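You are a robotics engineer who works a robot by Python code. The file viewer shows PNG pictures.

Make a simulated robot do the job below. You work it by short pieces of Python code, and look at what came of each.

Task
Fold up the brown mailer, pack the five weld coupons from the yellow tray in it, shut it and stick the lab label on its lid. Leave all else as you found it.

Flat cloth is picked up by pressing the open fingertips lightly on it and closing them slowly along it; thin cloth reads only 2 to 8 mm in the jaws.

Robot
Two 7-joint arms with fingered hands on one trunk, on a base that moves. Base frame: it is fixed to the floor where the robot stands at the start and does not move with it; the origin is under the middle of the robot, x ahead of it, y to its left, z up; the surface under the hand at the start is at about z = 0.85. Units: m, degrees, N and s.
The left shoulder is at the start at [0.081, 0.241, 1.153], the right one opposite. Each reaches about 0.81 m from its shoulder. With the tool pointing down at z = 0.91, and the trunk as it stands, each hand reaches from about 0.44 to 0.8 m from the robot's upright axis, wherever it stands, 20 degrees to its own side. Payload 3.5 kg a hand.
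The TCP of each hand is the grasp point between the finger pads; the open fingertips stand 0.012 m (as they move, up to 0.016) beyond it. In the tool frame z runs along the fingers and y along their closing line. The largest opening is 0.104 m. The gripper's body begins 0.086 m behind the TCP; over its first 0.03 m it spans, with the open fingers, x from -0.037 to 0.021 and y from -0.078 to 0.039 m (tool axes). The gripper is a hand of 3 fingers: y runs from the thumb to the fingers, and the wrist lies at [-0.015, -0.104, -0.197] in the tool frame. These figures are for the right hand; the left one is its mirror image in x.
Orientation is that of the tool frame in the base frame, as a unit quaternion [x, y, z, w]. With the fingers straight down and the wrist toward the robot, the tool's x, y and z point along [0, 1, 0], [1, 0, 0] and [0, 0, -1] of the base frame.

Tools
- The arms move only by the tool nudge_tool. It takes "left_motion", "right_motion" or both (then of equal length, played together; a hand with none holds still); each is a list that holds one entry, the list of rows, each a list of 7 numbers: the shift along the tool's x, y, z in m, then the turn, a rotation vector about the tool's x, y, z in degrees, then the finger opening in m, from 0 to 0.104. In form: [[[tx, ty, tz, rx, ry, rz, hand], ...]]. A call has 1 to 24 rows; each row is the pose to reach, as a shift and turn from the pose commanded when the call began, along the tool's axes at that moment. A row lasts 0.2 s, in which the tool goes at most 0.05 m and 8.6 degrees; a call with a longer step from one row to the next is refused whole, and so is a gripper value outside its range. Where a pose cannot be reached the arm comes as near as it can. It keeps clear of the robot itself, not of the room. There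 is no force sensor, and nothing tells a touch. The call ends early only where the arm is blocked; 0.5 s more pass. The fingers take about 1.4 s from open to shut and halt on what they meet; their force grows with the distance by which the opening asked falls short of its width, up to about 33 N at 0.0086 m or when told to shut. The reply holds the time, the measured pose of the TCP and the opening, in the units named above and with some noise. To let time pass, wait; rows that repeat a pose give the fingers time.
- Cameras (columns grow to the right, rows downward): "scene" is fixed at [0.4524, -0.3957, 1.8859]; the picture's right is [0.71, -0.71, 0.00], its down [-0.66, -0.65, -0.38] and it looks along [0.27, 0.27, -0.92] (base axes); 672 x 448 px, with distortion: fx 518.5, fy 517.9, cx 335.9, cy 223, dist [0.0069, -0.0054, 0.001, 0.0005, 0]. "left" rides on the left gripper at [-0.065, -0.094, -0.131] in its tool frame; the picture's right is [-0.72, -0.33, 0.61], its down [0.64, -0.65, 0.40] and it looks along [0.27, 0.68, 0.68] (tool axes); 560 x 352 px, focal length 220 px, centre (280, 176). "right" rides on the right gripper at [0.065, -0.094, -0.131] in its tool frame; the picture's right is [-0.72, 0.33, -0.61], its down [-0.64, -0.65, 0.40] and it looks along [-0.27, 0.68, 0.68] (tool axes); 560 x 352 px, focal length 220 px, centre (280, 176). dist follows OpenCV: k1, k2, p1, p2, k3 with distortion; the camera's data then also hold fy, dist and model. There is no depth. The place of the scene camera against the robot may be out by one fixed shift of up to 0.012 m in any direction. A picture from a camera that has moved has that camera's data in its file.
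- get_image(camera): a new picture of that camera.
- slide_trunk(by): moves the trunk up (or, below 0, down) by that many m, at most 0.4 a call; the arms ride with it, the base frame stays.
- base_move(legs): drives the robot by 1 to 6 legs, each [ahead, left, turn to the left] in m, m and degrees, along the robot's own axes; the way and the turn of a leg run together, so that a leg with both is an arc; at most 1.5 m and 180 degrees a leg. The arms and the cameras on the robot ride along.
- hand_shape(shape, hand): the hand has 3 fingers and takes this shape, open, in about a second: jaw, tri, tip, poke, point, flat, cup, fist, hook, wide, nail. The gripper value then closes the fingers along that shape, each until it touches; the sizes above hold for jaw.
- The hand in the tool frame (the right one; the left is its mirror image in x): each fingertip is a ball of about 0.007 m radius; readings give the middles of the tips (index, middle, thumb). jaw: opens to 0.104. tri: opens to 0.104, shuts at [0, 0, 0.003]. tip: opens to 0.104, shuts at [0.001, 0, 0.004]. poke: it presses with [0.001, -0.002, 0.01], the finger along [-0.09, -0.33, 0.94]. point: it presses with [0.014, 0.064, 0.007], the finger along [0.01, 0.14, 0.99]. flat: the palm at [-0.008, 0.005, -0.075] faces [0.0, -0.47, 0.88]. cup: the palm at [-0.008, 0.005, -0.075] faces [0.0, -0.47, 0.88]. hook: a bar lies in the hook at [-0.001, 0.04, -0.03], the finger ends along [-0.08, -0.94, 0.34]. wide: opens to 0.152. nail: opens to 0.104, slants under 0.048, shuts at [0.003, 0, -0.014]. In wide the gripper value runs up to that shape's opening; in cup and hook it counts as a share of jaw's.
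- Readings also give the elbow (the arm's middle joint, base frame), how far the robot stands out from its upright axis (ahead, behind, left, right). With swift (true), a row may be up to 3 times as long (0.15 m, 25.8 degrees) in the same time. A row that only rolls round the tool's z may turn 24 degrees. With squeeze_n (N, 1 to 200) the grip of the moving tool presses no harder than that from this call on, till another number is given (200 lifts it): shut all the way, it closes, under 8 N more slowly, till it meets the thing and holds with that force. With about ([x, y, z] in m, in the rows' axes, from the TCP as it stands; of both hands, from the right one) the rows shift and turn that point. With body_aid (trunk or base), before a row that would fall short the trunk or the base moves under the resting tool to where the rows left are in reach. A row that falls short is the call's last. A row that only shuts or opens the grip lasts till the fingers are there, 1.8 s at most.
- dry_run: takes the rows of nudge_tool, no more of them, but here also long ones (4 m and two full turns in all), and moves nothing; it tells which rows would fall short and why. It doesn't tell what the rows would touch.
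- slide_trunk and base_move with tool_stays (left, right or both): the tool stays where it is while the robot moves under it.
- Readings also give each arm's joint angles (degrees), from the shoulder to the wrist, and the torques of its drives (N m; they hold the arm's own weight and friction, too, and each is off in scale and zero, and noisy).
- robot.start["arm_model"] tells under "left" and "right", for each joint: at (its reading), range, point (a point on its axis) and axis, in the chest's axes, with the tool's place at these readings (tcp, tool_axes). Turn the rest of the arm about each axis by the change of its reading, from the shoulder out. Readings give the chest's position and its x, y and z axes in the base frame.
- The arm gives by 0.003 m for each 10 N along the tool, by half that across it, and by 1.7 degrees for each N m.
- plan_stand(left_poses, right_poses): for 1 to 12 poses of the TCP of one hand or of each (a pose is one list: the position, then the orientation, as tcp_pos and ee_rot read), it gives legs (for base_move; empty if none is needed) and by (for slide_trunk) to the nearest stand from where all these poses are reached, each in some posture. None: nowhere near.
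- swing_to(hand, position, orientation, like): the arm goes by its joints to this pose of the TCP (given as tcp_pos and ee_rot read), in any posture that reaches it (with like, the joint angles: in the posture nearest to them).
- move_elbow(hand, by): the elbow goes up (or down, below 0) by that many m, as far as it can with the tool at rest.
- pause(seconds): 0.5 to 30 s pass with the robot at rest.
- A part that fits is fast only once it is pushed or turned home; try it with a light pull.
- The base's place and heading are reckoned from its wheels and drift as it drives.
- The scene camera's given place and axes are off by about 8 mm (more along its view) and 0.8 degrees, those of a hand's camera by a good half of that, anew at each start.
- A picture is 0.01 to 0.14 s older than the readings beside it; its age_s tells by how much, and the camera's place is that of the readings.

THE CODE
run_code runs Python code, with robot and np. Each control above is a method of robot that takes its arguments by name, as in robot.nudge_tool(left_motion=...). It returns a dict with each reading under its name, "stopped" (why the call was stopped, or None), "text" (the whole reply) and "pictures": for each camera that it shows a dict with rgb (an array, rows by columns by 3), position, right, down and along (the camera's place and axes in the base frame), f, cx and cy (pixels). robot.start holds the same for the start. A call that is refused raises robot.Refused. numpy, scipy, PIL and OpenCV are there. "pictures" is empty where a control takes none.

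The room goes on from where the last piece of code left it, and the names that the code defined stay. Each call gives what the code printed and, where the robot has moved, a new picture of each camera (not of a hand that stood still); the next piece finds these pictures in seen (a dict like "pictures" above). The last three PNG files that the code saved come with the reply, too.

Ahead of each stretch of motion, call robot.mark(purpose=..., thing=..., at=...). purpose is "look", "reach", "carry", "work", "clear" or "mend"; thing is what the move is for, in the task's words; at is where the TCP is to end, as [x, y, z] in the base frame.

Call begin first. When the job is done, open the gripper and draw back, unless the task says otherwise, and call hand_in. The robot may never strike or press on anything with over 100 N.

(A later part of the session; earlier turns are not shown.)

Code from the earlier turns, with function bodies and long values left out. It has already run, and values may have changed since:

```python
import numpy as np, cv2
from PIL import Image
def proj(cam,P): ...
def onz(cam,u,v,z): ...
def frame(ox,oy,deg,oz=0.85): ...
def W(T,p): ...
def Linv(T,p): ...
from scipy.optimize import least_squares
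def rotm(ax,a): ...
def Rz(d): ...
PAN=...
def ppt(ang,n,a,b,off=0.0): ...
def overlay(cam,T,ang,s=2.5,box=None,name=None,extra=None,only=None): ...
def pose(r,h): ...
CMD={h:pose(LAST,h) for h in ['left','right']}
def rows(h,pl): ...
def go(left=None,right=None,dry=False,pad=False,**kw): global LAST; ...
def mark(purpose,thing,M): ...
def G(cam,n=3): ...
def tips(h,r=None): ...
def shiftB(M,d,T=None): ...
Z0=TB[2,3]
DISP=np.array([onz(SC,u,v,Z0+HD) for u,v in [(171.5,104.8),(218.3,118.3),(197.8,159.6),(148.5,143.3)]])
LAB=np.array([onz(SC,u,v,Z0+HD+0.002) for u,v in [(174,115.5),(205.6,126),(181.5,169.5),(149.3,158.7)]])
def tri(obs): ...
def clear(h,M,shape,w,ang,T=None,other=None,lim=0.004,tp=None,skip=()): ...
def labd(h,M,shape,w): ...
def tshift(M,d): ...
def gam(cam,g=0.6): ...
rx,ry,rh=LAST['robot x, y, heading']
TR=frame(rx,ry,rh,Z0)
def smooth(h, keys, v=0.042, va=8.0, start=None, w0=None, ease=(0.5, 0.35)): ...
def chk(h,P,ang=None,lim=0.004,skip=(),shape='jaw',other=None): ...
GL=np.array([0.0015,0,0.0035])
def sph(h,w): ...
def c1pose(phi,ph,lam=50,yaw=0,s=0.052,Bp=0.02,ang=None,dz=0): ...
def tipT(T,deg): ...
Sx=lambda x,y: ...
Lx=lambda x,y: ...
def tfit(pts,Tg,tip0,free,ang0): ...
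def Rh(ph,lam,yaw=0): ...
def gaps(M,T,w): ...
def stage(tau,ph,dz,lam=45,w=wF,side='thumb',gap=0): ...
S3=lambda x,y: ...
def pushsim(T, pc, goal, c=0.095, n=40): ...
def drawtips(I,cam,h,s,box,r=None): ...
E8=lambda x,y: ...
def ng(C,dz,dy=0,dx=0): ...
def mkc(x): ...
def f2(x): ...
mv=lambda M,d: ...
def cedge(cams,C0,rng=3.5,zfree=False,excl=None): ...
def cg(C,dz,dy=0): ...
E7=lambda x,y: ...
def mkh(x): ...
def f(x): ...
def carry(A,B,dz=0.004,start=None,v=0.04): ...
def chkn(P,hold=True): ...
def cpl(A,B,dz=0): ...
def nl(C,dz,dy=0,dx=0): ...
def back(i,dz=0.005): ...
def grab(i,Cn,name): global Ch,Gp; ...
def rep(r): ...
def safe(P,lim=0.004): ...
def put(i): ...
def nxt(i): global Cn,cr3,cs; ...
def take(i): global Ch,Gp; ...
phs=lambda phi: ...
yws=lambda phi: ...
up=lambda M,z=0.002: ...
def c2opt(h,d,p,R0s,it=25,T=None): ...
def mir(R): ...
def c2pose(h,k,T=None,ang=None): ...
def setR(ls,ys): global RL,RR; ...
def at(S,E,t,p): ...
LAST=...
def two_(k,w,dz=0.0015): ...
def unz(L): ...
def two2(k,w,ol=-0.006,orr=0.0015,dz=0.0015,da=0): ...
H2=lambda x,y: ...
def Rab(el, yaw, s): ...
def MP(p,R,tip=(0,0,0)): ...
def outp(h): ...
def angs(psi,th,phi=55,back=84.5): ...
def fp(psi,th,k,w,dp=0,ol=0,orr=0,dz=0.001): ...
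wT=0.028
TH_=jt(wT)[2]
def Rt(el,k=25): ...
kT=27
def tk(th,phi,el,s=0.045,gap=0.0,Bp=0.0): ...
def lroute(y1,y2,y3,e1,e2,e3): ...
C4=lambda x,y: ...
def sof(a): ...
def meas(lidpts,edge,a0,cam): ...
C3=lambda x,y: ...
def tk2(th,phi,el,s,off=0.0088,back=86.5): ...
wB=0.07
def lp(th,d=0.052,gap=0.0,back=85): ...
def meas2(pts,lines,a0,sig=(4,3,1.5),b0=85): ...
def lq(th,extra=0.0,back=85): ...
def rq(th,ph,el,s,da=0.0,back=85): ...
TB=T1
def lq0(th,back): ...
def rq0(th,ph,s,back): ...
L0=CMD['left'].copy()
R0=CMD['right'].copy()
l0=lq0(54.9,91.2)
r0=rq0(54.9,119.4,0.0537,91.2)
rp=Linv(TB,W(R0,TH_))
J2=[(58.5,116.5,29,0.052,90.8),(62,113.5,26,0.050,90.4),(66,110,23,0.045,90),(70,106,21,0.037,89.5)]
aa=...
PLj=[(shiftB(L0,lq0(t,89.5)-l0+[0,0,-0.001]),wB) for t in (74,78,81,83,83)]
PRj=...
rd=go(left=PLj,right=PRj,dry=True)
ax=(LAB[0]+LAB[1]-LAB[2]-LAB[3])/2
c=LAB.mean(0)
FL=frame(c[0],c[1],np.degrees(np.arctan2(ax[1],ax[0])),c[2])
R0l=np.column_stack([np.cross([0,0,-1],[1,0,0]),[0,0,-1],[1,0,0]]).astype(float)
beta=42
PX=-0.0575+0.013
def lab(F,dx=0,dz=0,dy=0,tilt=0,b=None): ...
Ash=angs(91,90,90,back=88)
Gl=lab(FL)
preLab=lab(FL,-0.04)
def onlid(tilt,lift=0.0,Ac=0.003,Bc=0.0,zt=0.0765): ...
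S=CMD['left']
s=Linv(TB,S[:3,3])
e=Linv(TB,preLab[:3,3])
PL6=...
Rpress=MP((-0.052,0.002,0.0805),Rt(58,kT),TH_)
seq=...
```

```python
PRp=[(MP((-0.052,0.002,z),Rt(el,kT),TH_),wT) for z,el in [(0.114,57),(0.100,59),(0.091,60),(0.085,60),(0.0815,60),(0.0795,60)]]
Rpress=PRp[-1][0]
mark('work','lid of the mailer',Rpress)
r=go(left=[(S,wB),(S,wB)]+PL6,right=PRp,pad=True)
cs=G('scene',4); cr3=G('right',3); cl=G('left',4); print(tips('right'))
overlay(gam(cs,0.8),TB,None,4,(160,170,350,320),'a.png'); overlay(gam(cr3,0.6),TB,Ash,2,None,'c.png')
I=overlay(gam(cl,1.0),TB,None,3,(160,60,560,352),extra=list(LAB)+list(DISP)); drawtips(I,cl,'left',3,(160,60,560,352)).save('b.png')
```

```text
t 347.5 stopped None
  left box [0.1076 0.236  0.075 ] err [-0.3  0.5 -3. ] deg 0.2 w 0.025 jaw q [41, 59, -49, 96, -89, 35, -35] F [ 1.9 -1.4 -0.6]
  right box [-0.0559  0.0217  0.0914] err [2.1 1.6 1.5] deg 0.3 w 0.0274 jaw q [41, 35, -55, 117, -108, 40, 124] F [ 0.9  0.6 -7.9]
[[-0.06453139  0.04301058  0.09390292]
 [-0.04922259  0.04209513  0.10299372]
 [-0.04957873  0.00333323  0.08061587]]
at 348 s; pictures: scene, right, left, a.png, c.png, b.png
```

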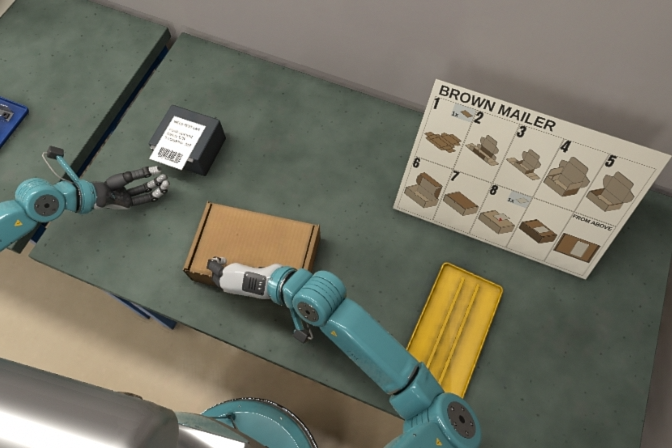

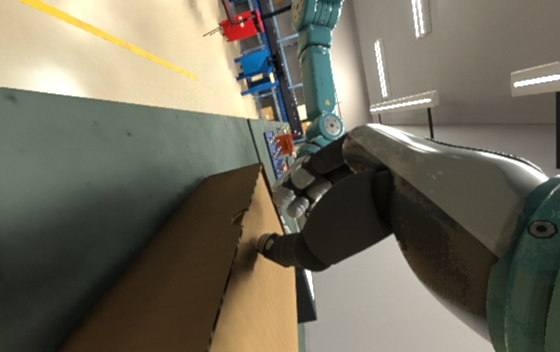

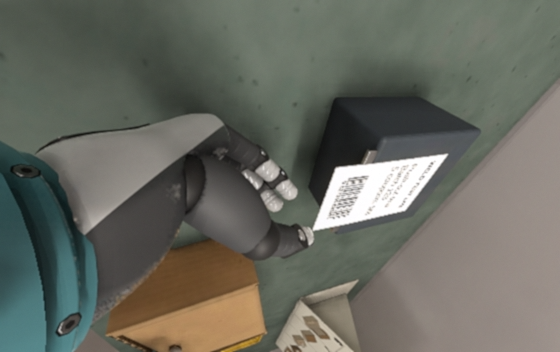

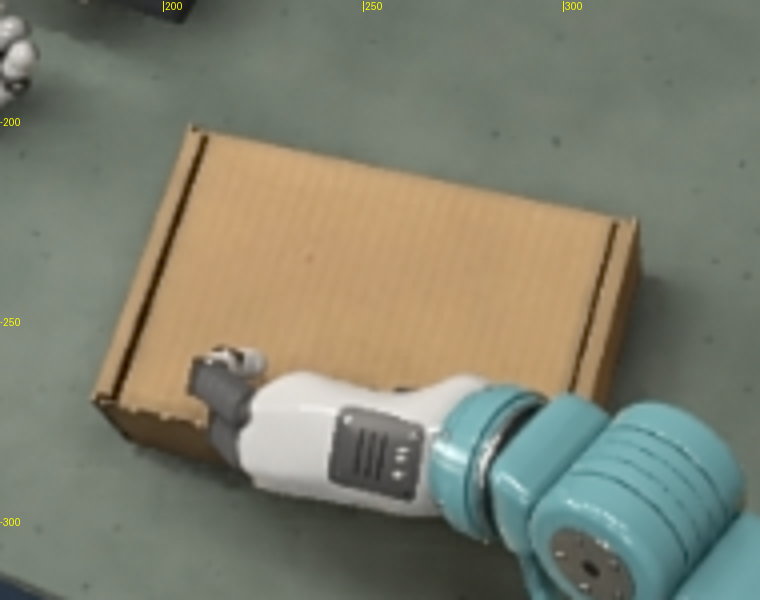

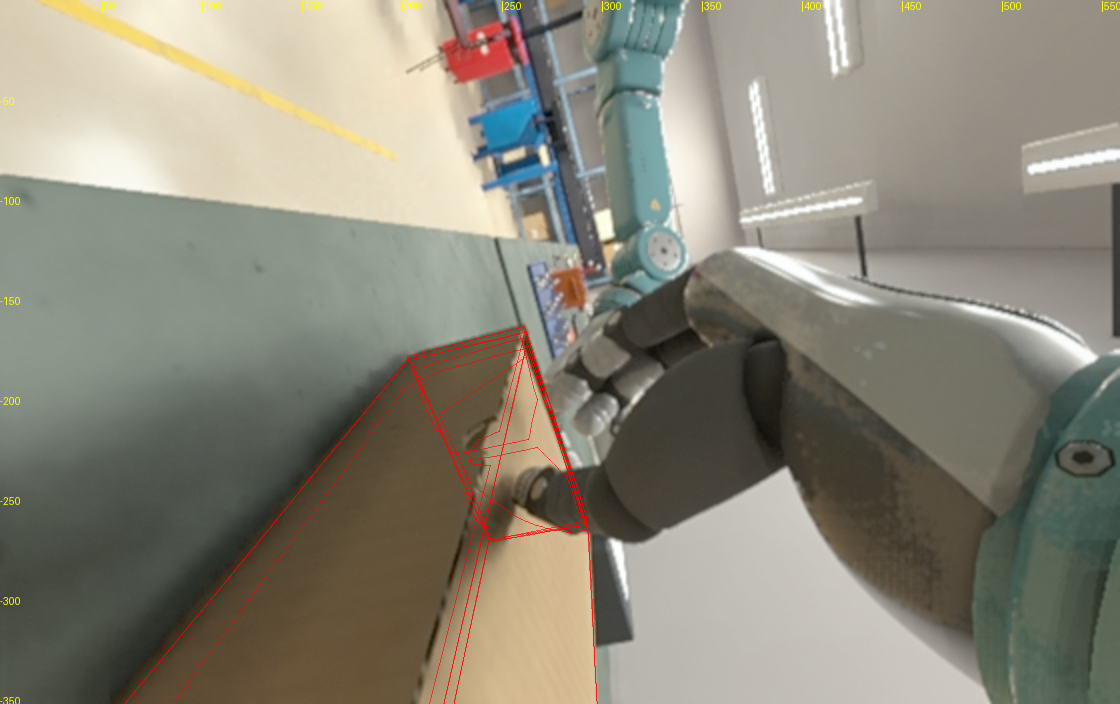

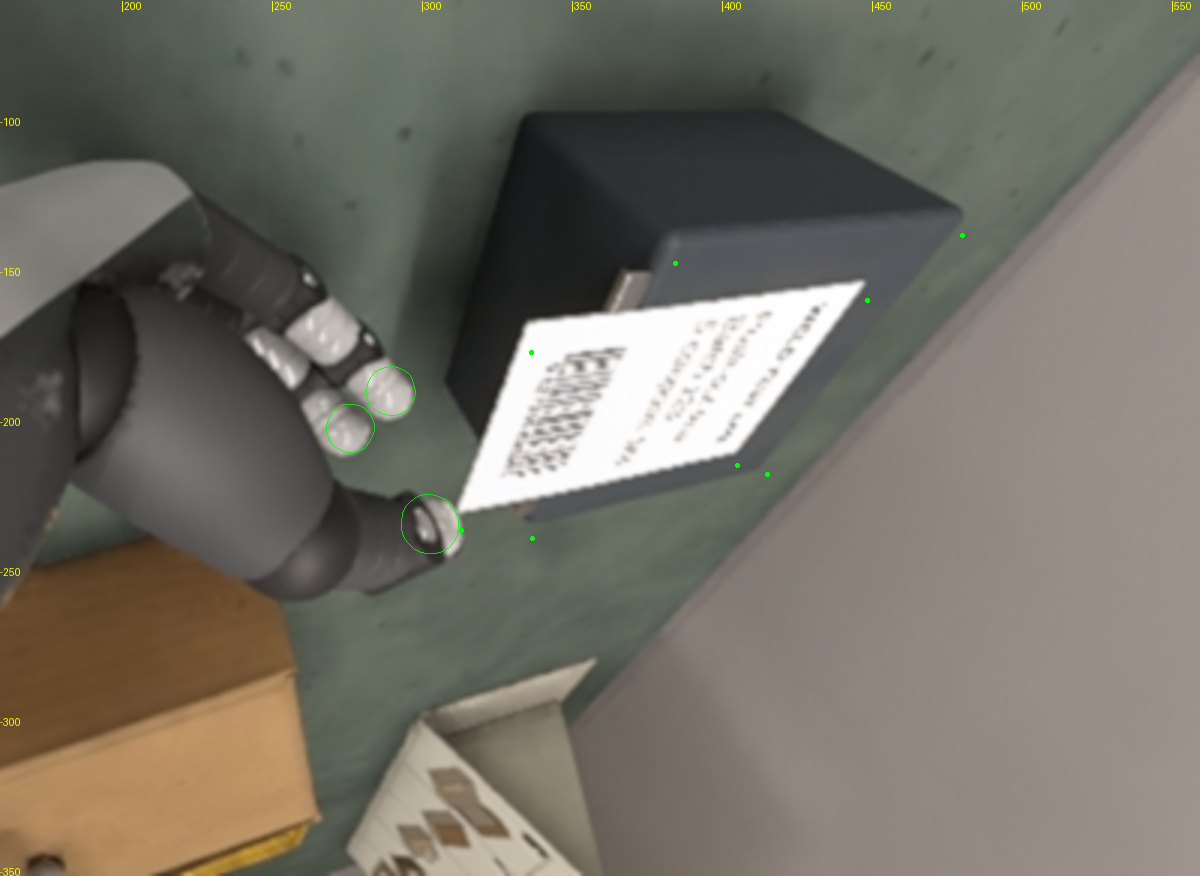

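```python
L3=lambda x,y:(160+(x+0.5)/3-0.5,60+(y+0.5)/3-0.5)
Image.fromarray(np.asarray(cs['rgb'])[95:185,135:235]).resize((1000,900),Image.BICUBIC).save('a.png')
prs=[((865,281),(134,47)),((736,451),(228,79)),((459,513),(157,209)),((527,323),(59,177))]
Q=[]
for l,s_ in prs:
    t=tri([(cl,L3(*l)),(cs,S3(*s_))]); p=t[0] if isinstance(t,tuple) else t; Q.append(p); print(np.round(Linv(TR,p),4),t[1:] if isinstance(t,tuple) else '')
def f(x):
    F=FL@frame(x[0]/1000,x[1]/1000,x[2],x[3]/1000); P=W(F,[(x[4]/2000,x[5]/2000,0),(x[4]/2000,-x[5]/2000,0),(-x[4]/2000,-x[5]/2000,0),(-x[4]/2000,x[5]/2000,0)])
    return np.r_[(proj(cl,P)-[L3(*l) for l,_ in prs]).ravel(),(proj(cs,P+np.r_[x[6:8]/1000,0])-[S3(*s_) for _,s_ in prs]).ravel()*2,x[6:8]/2]
so=least_squares(f,[0,0,0,-6,115,75,0,0]); print(np.round(so.x,1),np.round(so.fun,1)); xl=so.x
FL2=FL@frame(xl[0]/1000,xl[1]/1000,xl[2],xl[3]/1000)
for p in [(622,271),(652,272),(606,312),(672,236),(530,520)]: print(p,np.round(Linv(FL2,onz(cl,*L3(*p),FL2[2,3]-0.001)),4))
print(np.round(Linv(FL2,W(pose(LAST,'left'),LAST['left_fingertips'])),4))
```

```text
[0.7207 0.2649 0.0723] ([array([ 0.2, -0. ]), array([0. , 0.1])],)
[0.7105 0.1885 0.0733] ([array([0.1, 0. ]), array([0., 0.])],)
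[0.5962 0.2008 0.0729] ([array([0.8, 0.1]), array([-0. ,  0.4])],)
[0.6045 0.2774 0.0715] ([array([1., 0.]), array([0. , 0.3])],)
[  1.2   3.3  -0.1  -5.  116.   76.9   1.7  -0.1] [-0.4 -0.1 -0.1 -0.6 -0.2 -0.1  0.7  0.6 -0.3  0.4  0.6 -0.6 -0.1  0.6 -0.4 -0.1  0.8 -0. ]
(622, 271) [-0.0357  0.0511 -0.001 ]
(652, 272) [-0.026   0.0498 -0.001 ]
(606, 312) [-0.0347  0.0385 -0.001 ]
(672, 236) [-0.0254  0.06   -0.001 ]
(530, 520) [-0.0251 -0.0557 -0.001 ]
[[-0.0805  0.0016 -0.0191]
 [-0.0915 -0.0105 -0.0184]
 [-0.0858 -0.0015  0.0228]]
at 348 s; pictures: a.png
```

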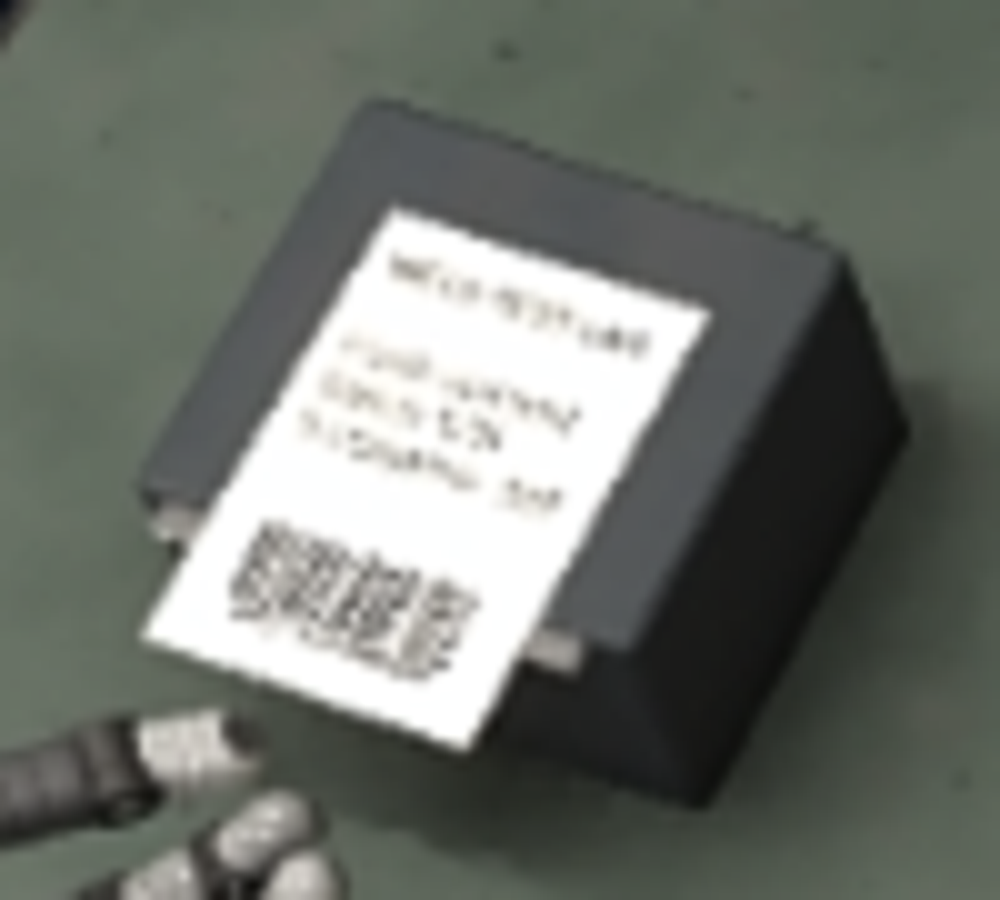

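```python
import inspect
cs=G('scene',3); cl=G('left',3); cr=G('right',3)
overlay(cs,TB,None,s=3,box=(90,60,430,360),name='a.png')
overlay(cl,TB,None,s=2,name='b.png')
overlay(cr,TB,None,s=2,name='c.png')
```

```text
at 348 s; pictures: a.png, b.png, c.png
```

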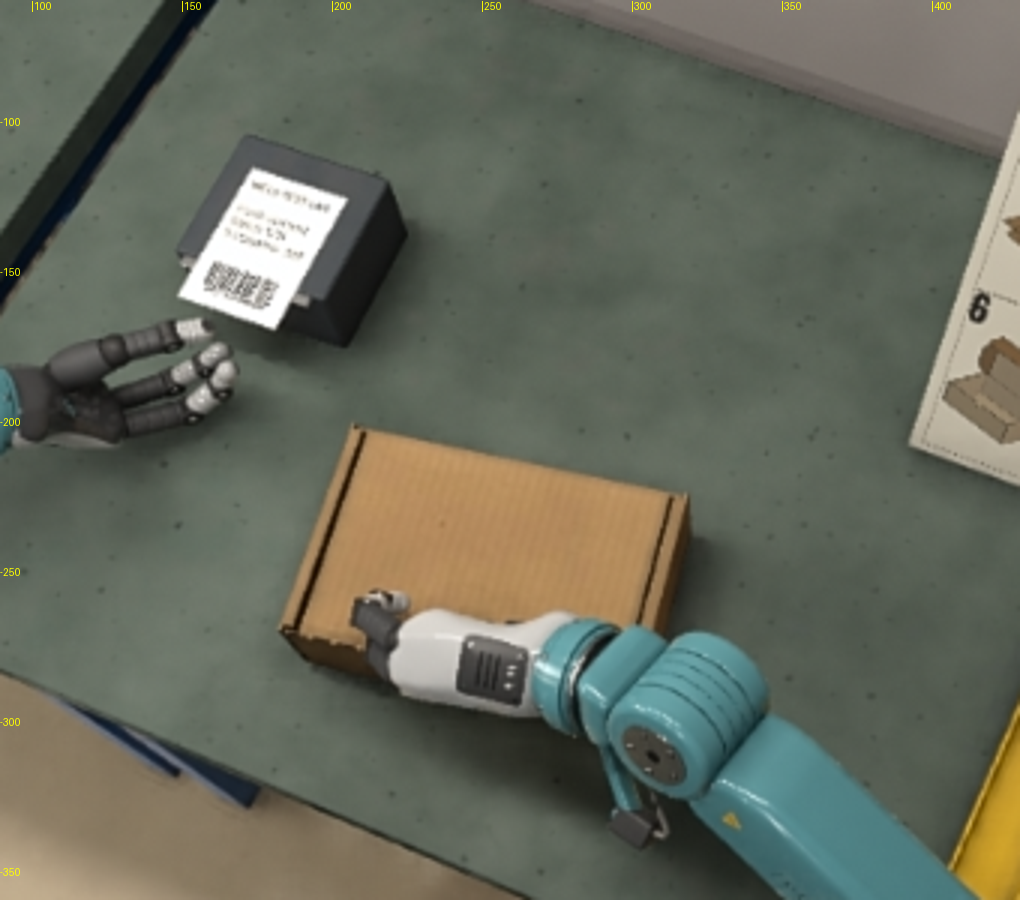

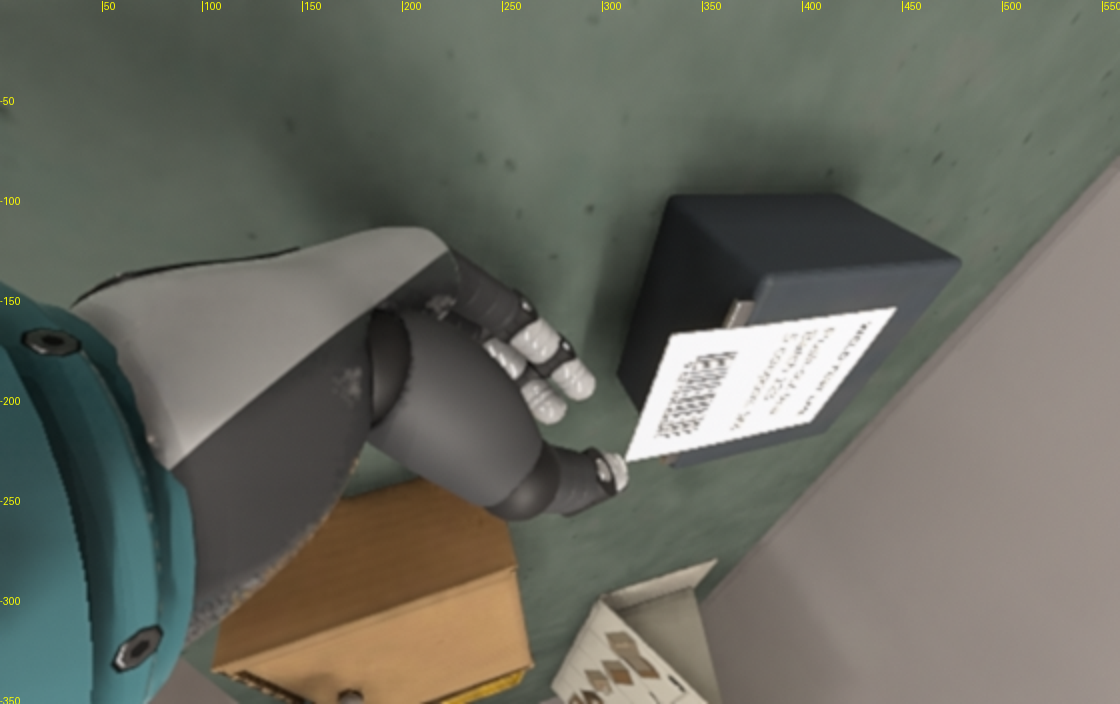

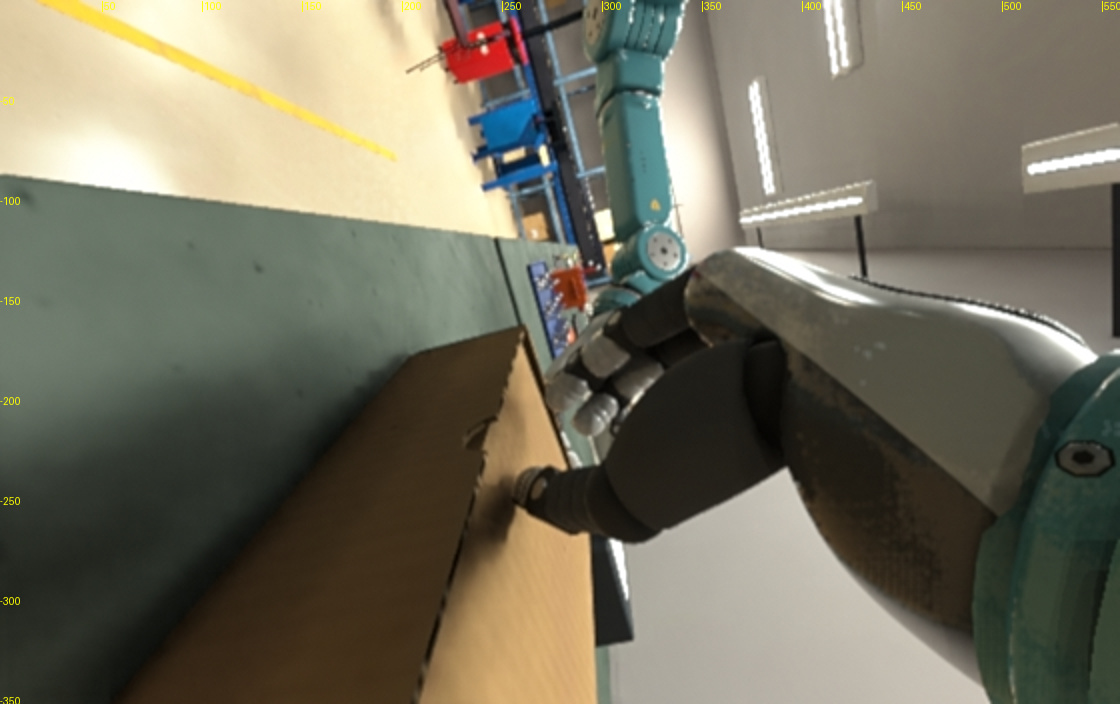

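```python
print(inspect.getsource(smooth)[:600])
ML=lab(FL2,-0.0035,0.003)
MR1=MP((-0.050,0.000,0.092),Rt(60,kT),TH_); MR2=MP((-0.035,-0.03,0.112),Rt(60,kT),TH_)
PL=smooth('left',[(ML,0.022)],v=0.014)
PR=smooth('right',[(MR1,wT),(MR2,wT)],v=0.018)
print(len(PL),len(PR))
chk('left',PL,Ash,lim=0.006); chk('right',PR,Ash,lim=0.004)
r=go(PL,PR,dry=True)
```

```text
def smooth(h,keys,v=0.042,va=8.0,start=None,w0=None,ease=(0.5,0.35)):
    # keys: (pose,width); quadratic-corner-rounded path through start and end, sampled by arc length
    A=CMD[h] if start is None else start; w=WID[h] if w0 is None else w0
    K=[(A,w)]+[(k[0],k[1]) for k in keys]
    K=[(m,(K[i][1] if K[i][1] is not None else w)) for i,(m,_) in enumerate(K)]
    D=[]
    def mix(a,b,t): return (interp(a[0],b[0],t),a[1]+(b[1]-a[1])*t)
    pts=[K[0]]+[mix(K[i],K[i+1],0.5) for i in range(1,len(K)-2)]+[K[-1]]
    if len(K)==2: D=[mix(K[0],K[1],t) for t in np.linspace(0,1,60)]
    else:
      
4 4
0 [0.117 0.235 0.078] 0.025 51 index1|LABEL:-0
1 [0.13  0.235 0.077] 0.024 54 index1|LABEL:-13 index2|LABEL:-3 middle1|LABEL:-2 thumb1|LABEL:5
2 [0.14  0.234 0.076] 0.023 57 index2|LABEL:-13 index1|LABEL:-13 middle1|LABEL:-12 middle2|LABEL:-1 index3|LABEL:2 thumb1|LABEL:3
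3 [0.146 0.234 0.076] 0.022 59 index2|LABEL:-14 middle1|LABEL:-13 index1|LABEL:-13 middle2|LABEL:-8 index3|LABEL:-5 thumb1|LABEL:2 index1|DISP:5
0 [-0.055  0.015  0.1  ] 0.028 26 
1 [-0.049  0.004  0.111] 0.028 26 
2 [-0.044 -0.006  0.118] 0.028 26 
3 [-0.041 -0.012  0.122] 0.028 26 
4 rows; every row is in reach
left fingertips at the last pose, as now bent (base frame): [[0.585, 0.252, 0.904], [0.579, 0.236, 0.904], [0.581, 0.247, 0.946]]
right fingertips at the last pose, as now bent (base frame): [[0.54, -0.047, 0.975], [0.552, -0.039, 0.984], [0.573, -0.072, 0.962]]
at 348 s; pictures: scene
```

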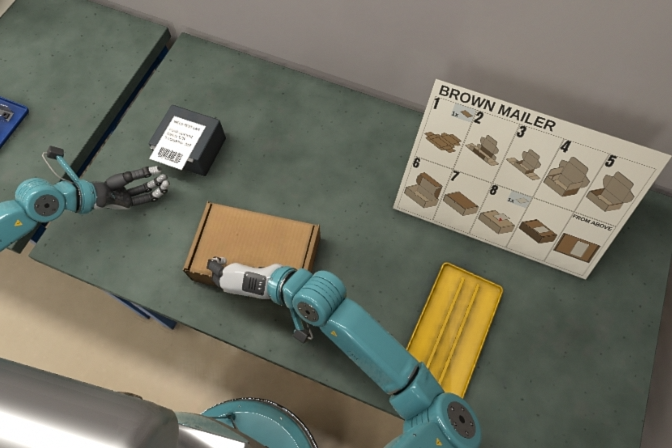

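```python
cs=G('scene',8)
im=np.asarray(cs['rgb'])
import cv2
src=np.float32([[436,79],[663,164],[588,278],[393,209]]); dst=np.float32([[0,0],[1400,0],[1400,850],[0,850]])
Hh=cv2.getPerspectiveTransform(src,dst)
Image.fromarray(cv2.warpPerspective(im,Hh,(1400,850),flags=cv2.INTER_CUBIC)).save('a.png')
```

```text
at 348 s; pictures: a.png
```

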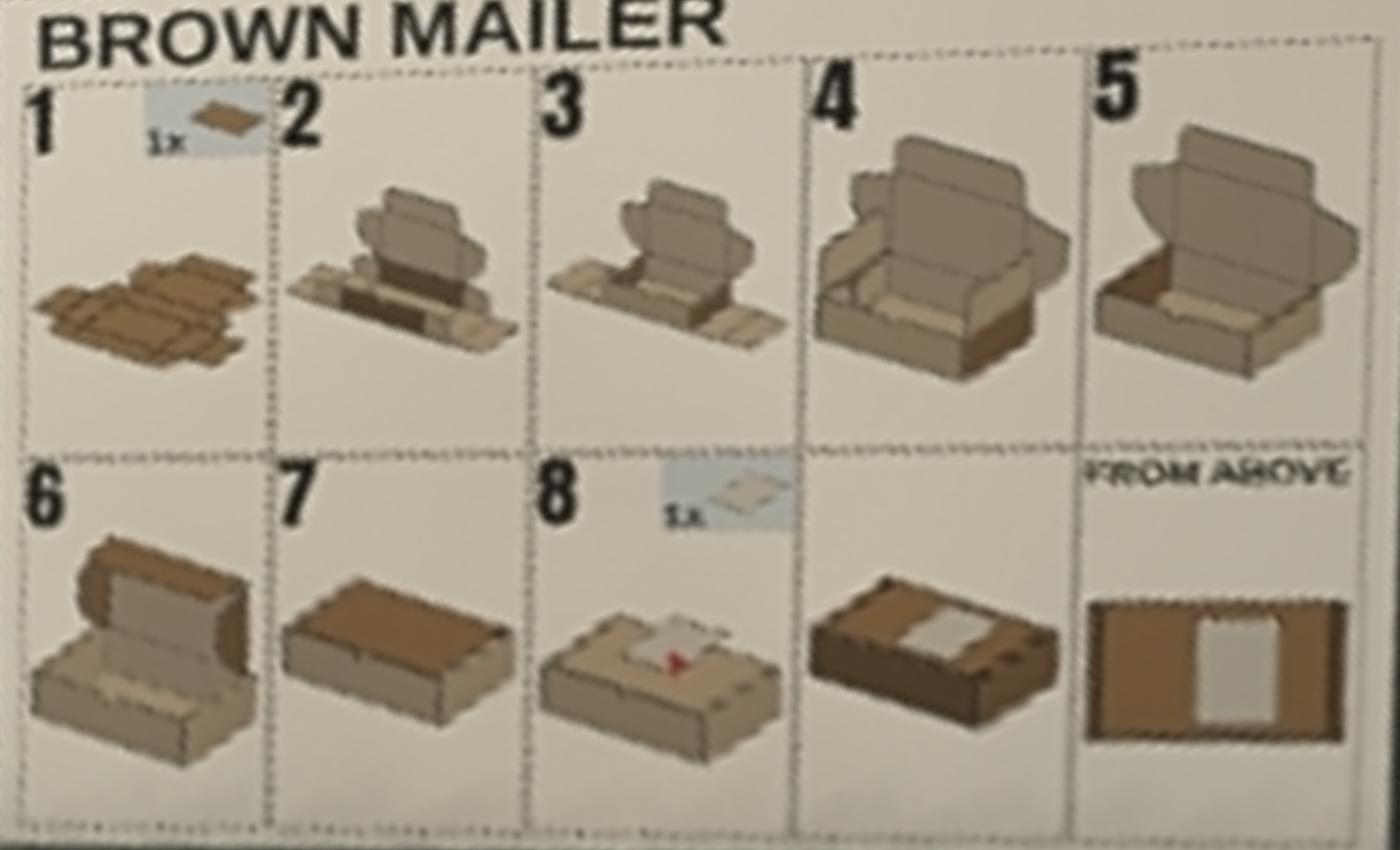

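```python
mark('reach','lab label',ML)
r=go(PL,PR)
print(np.round(Linv(FL2,W(pose(r,'left'),r['left_fingertips'])),4))
cs=G('scene',3); cl=G('left',3); cr=G('right',3)
overlay(cs,TB,None,s=3,box=(90,60,430,360),name='a.png')
overlay(cl,TB,None,s=4,box=(200,80,460,280),name='b.png')
overlay(cr,TB,None,s=2,name='c.png')
```

```text
t 348.8 stopped None
  left box [0.1463 0.2336 0.0727] err [ 0.5 -0.4 -3.3] deg 0.3 w 0.0233 jaw q [46, 52, -49, 85, -87, 39, -41] F [ 2.  -1.1 -0.9]
  right box [-0.0402 -0.0137  0.1206] err [ 0.8 -1.7 -1.8] deg 0.3 w 0.0275 jaw q [44, 39, -50, 118, -99, 43, 121] F [ 1.5  2.6 -1.2]
[[-0.0424  0.0044 -0.0182]
 [-0.0538 -0.0075 -0.0183]
 [-0.047   0.0012  0.0187]]
at 349 s; pictures: scene, right, left, a.png, b.png, c.png
```

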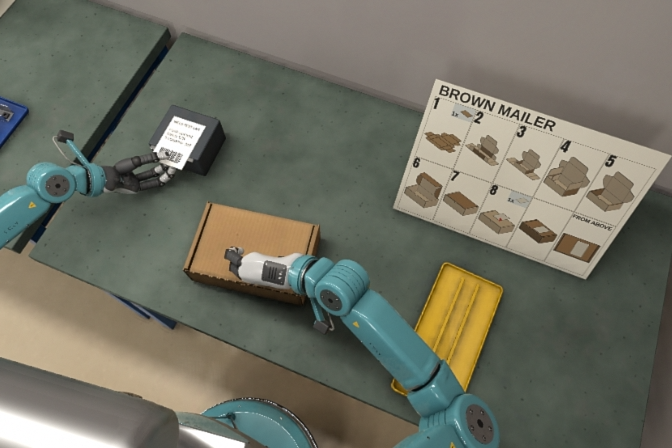

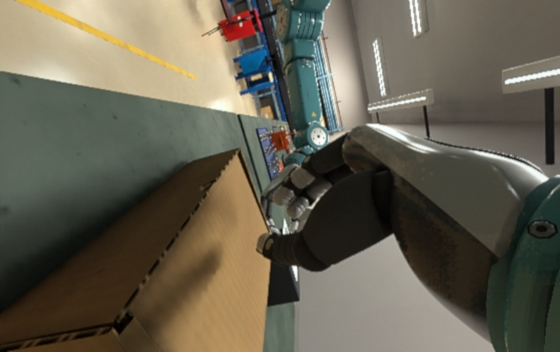

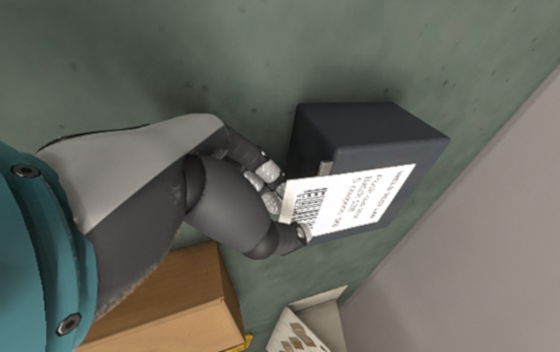

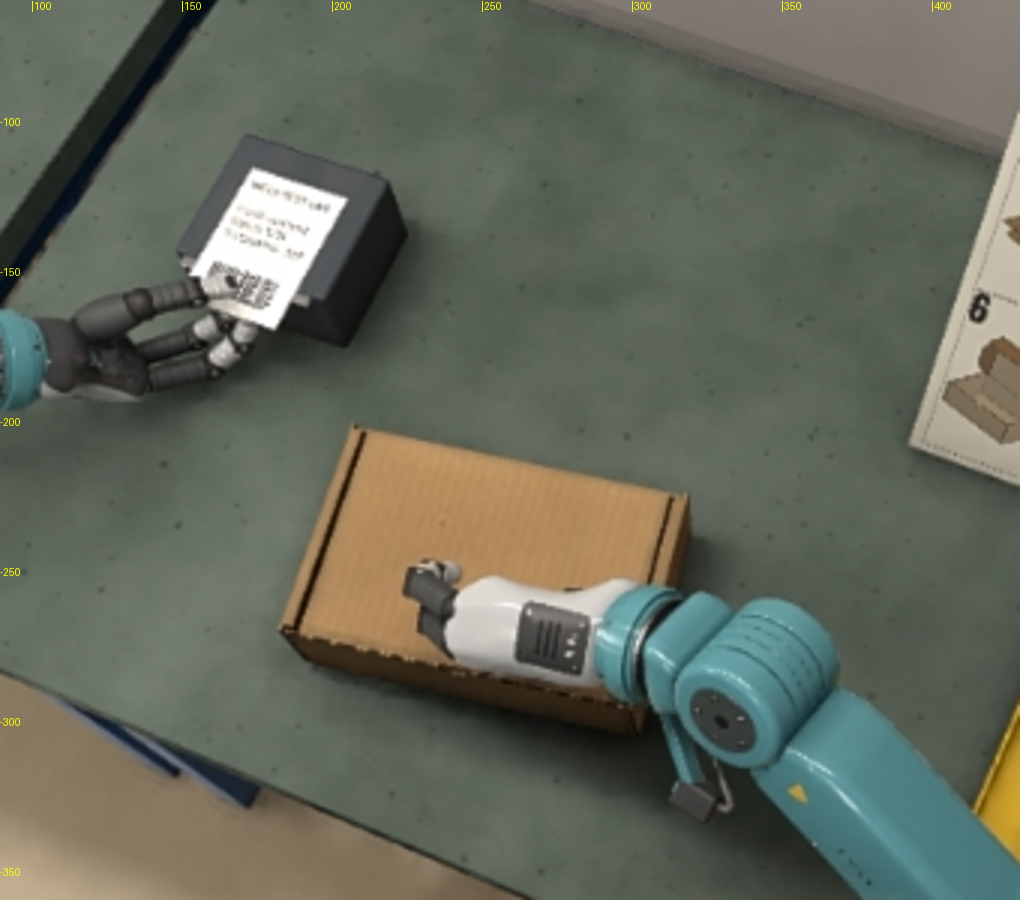

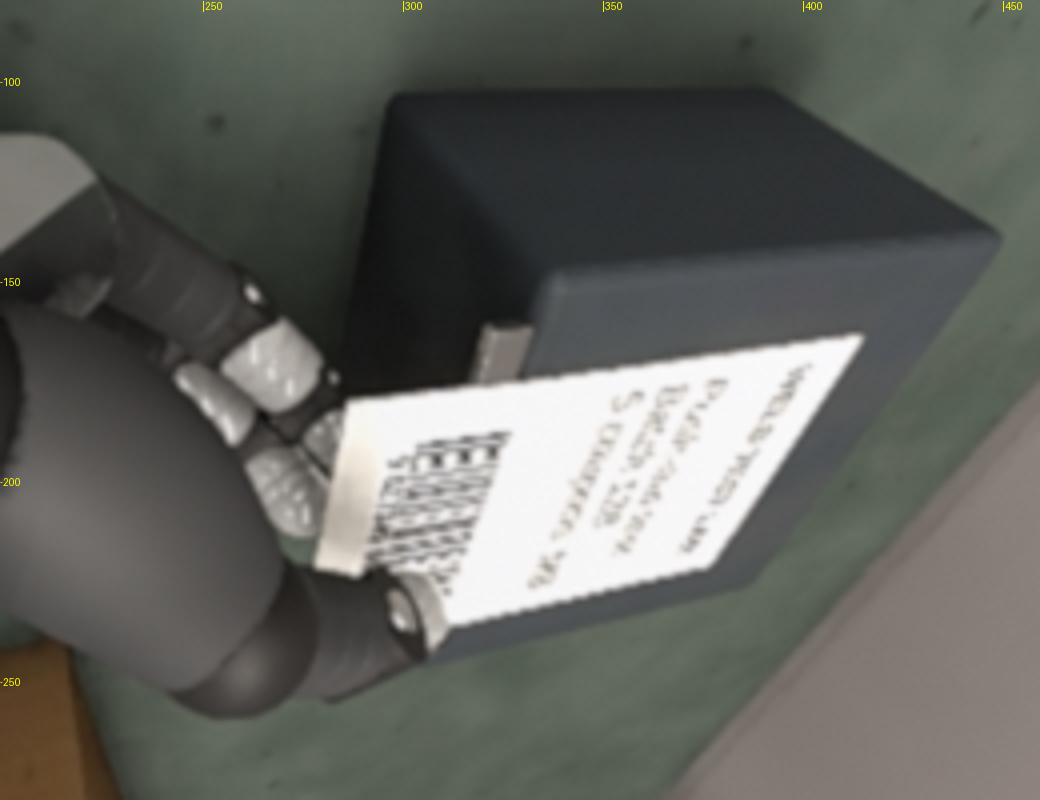

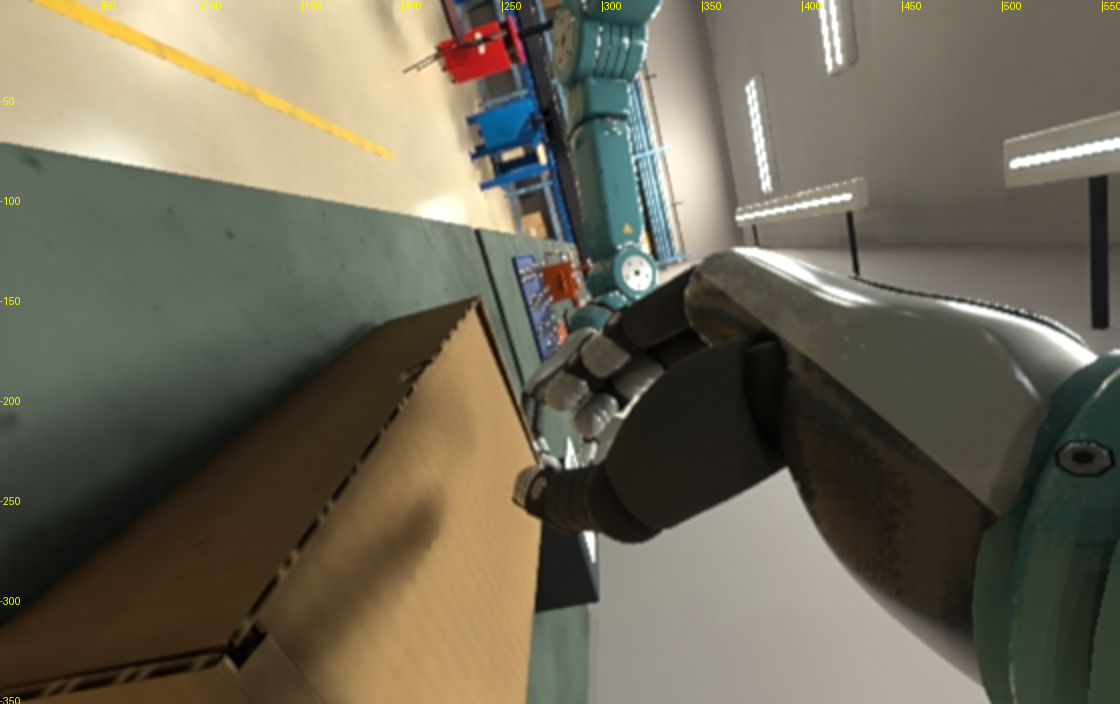

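```python
C4=np.array([[-0.058,0.0385,0],[-0.058,-0.0385,0],[0.058,0.0385,0],[0.058,-0.0385,0]])
print(np.round(proj(cl,W(FL2,C4)),1))
obsL=[(286.4,179.4),(278.1,221.9),(415.3,163.2),(377.2,221.3)]
obsS=[(90+178/3-.33,60+295/3-.33),(90+275/3-.33,60+329/3-.33),(90+254/3-.33,60+168/3-.33),(90+347/3-.33,60+199/3-.33)]
print(np.round(proj(cs,W(FL2,C4)),1))
for a,b in zip(obsL,obsS):
    p,e=tri([(cl,a),(cs,b)]); print(np.round(Linv(FL2,p),4),e)
I=overlay(cr,TB,None,s=10,box=(250,195,320,290),extra=W(FL2,C4)); drawtips(I,cr,'left',10,(250,195,320,290)); I.save('c.png')
I=overlay(cl,TB,None,s=8,box=(240,140,360,260),extra=W(FL2,C4)); drawtips(I,cl,'left',8,(240,140,360,260)); I.save('b.png')
I=overlay(cs,TB,None,s=10,box=(130,100,230,190),extra=W(FL2,C4)); drawtips(I,cs,'left',10,(130,100,230,190)); I.save('a.png')
```

```text
[[285.6 181.5]
 [273.4 244.5]
 [414.3 163.2]
 [376.6 220. ]]
[[148.4 159.1]
 [181.3 170.1]
 [173.5 115.9]
 [205.3 126.1]]
[-0.056   0.0389 -0.0011] [array([1.5, 0.2]), array([-0.1,  0.5])]
[-0.0494 -0.0295 -0.0165] [array([-0.3, -0. ]), array([ 0. , -0.1])]
[ 0.0598  0.0377 -0.0006] [array([-0.4,  0. ]), array([-0. , -0.1])]
[ 0.0578 -0.0389  0.0013] [array([-0.1, -0. ]), array([-0. , -0.1])]
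at 349 s; pictures: c.png, b.png, a.png
```

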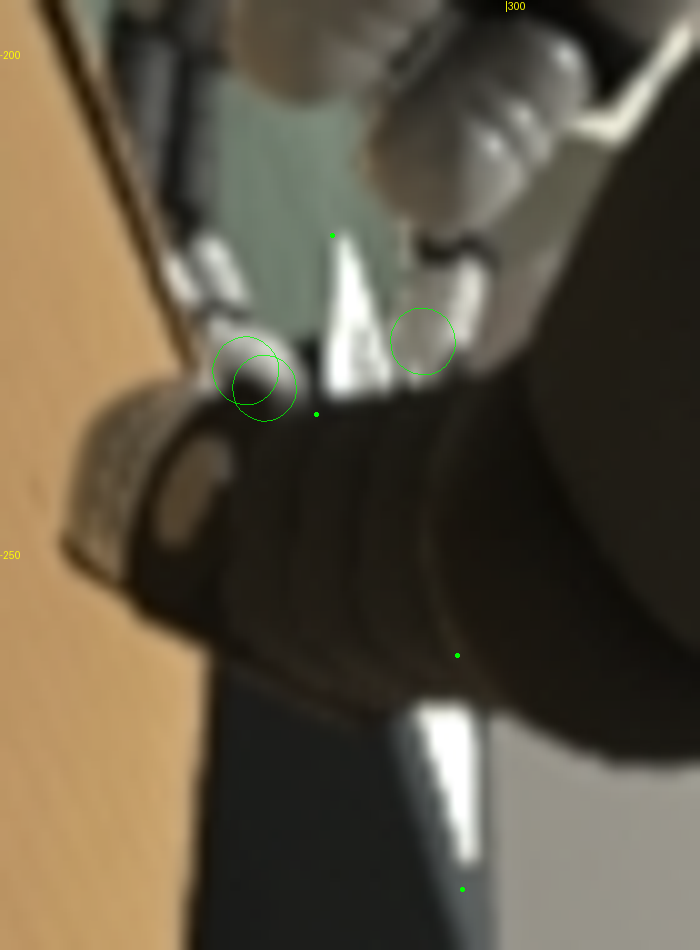

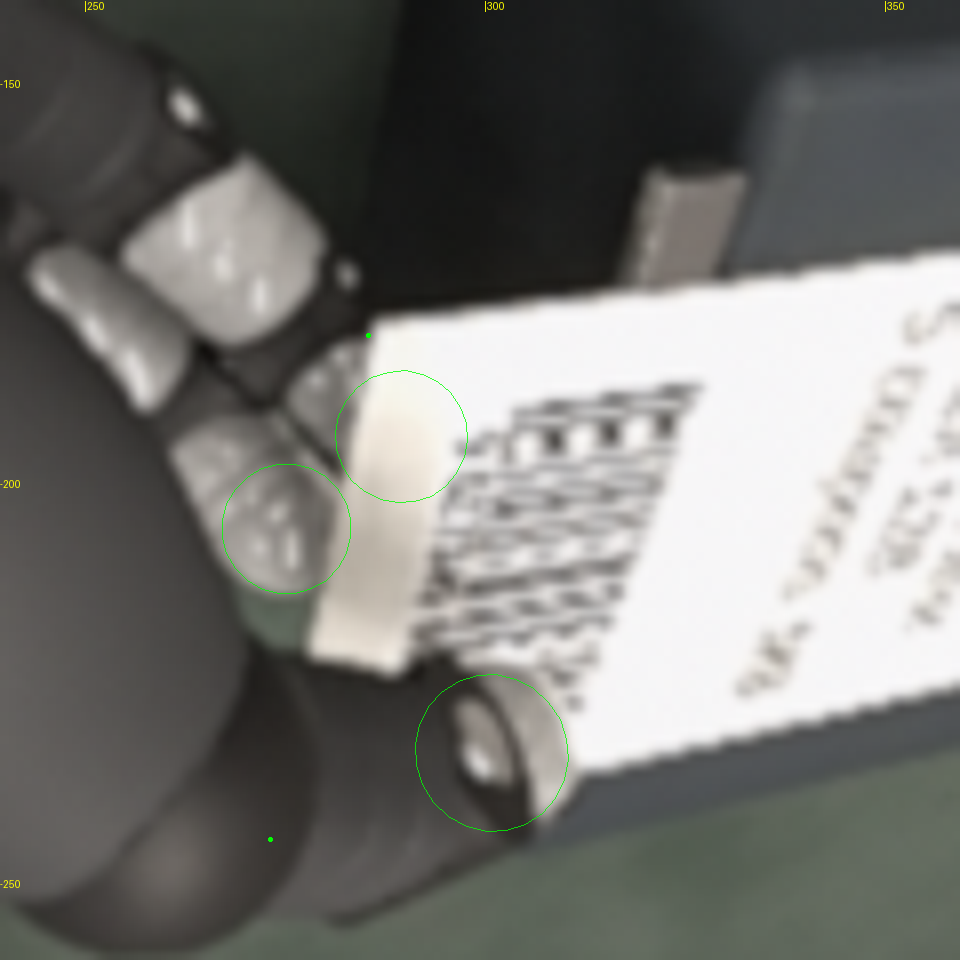

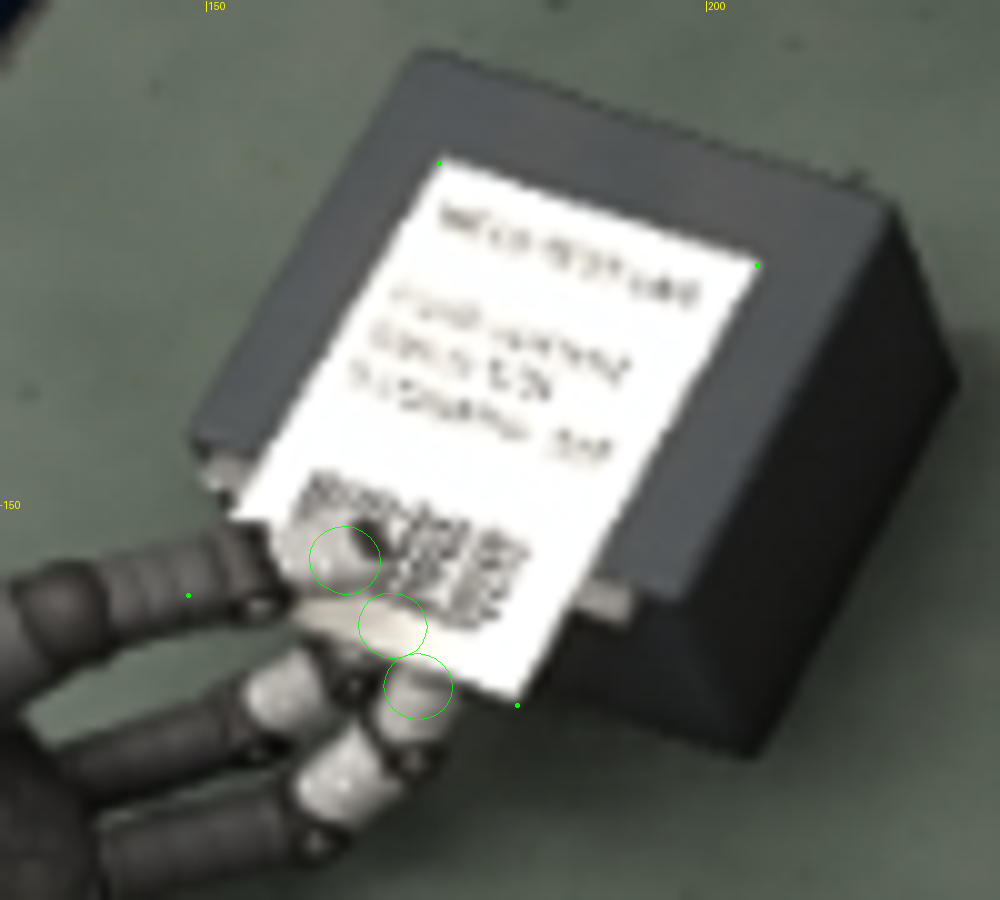

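```python
mark('reach','lab label',ML)
r=go(left=[(ML,0.0)],squeeze_n=15)
print(np.round(Linv(FL2,W(pose(r,'left'),r['left_fingertips'])),4))
cl1=G('left',3); cs1=G('scene',3)
overlay(cl1,TB,None,s=4,box=(200,80,460,280),name='b.png')
overlay(cs1,TB,None,s=8,box=(120,90,240,200),name='a.png')
M1=lab(FL2,-0.008,0.015,tilt=5); M2=lab(FL2,-0.035,0.042,tilt=12)
MRw=MP((0.0,-0.125,0.118),Rt(60,kT),TH_)
PL=smooth('left',[(M1,0.0),(M2,0.0)],v=0.014,ease=(0.35,0.4))
PR=smooth('right',[(MRw,wT)],v=0.025)
print(len(PL),len(PR)); chk('right',PR,Ash); chk('left',PL,Ash,skip=('LABEL',))
_=go(PL,PR,dry=True)
```

```text
t 350.3 stopped None
  left box [0.1466 0.2325 0.073 ] err [ 0.8 -1.5 -3. ] deg 0.3 w 0.0001 jaw q [46, 52, -49, 85, -87, 39, -40] F [ 1.3 -1.1 -1.9]
  right box [-0.0401 -0.0135  0.1204] err [ 0.9 -1.5 -2. ] deg 0.3 w 0.0275 jaw q [44, 39, -51, 118, -99, 43, 121] F [ 0.6  1.4 -0.2]
[[-0.0426  0.0042 -0.0043]
 [-0.0528 -0.0087 -0.0048]
 [-0.0472  0.0012  0.0084]]
6 6
0 [-0.036 -0.025  0.123] 0.028 27 
1 [-0.029 -0.044  0.124] 0.028 28 
2 [-0.022 -0.064  0.126] 0.028 30 
3 [-0.014 -0.084  0.127] 0.028 31 
4 [-0.009 -0.098  0.128] 0.028 33 
5 [-0.006 -0.107  0.128] 0.028 34 
0 [0.144 0.234 0.081] 0.0 58 
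1 [0.139 0.235 0.087] 0.0 56 
2 [0.132 0.236 0.096] 0.0 54 
3 [0.125 0.237 0.105] 0.0 52 
4 [0.119 0.238 0.111] 0.0 51 
5 [0.115 0.238 0.115] 0.0 50 
6 rows; every row is in reach
left fingertips at the last pose, as now bent (base frame): [[0.554, 0.238, 0.959], [0.55, 0.222, 0.963], [0.553, 0.234, 0.972]]
right fingertips at the last pose, as now bent (base frame): [[0.621, -0.107, 0.981], [0.633, -0.099, 0.99], [0.654, -0.132, 0.968]]
at 350 s; pictures: scene, left, b.png, a.png
```

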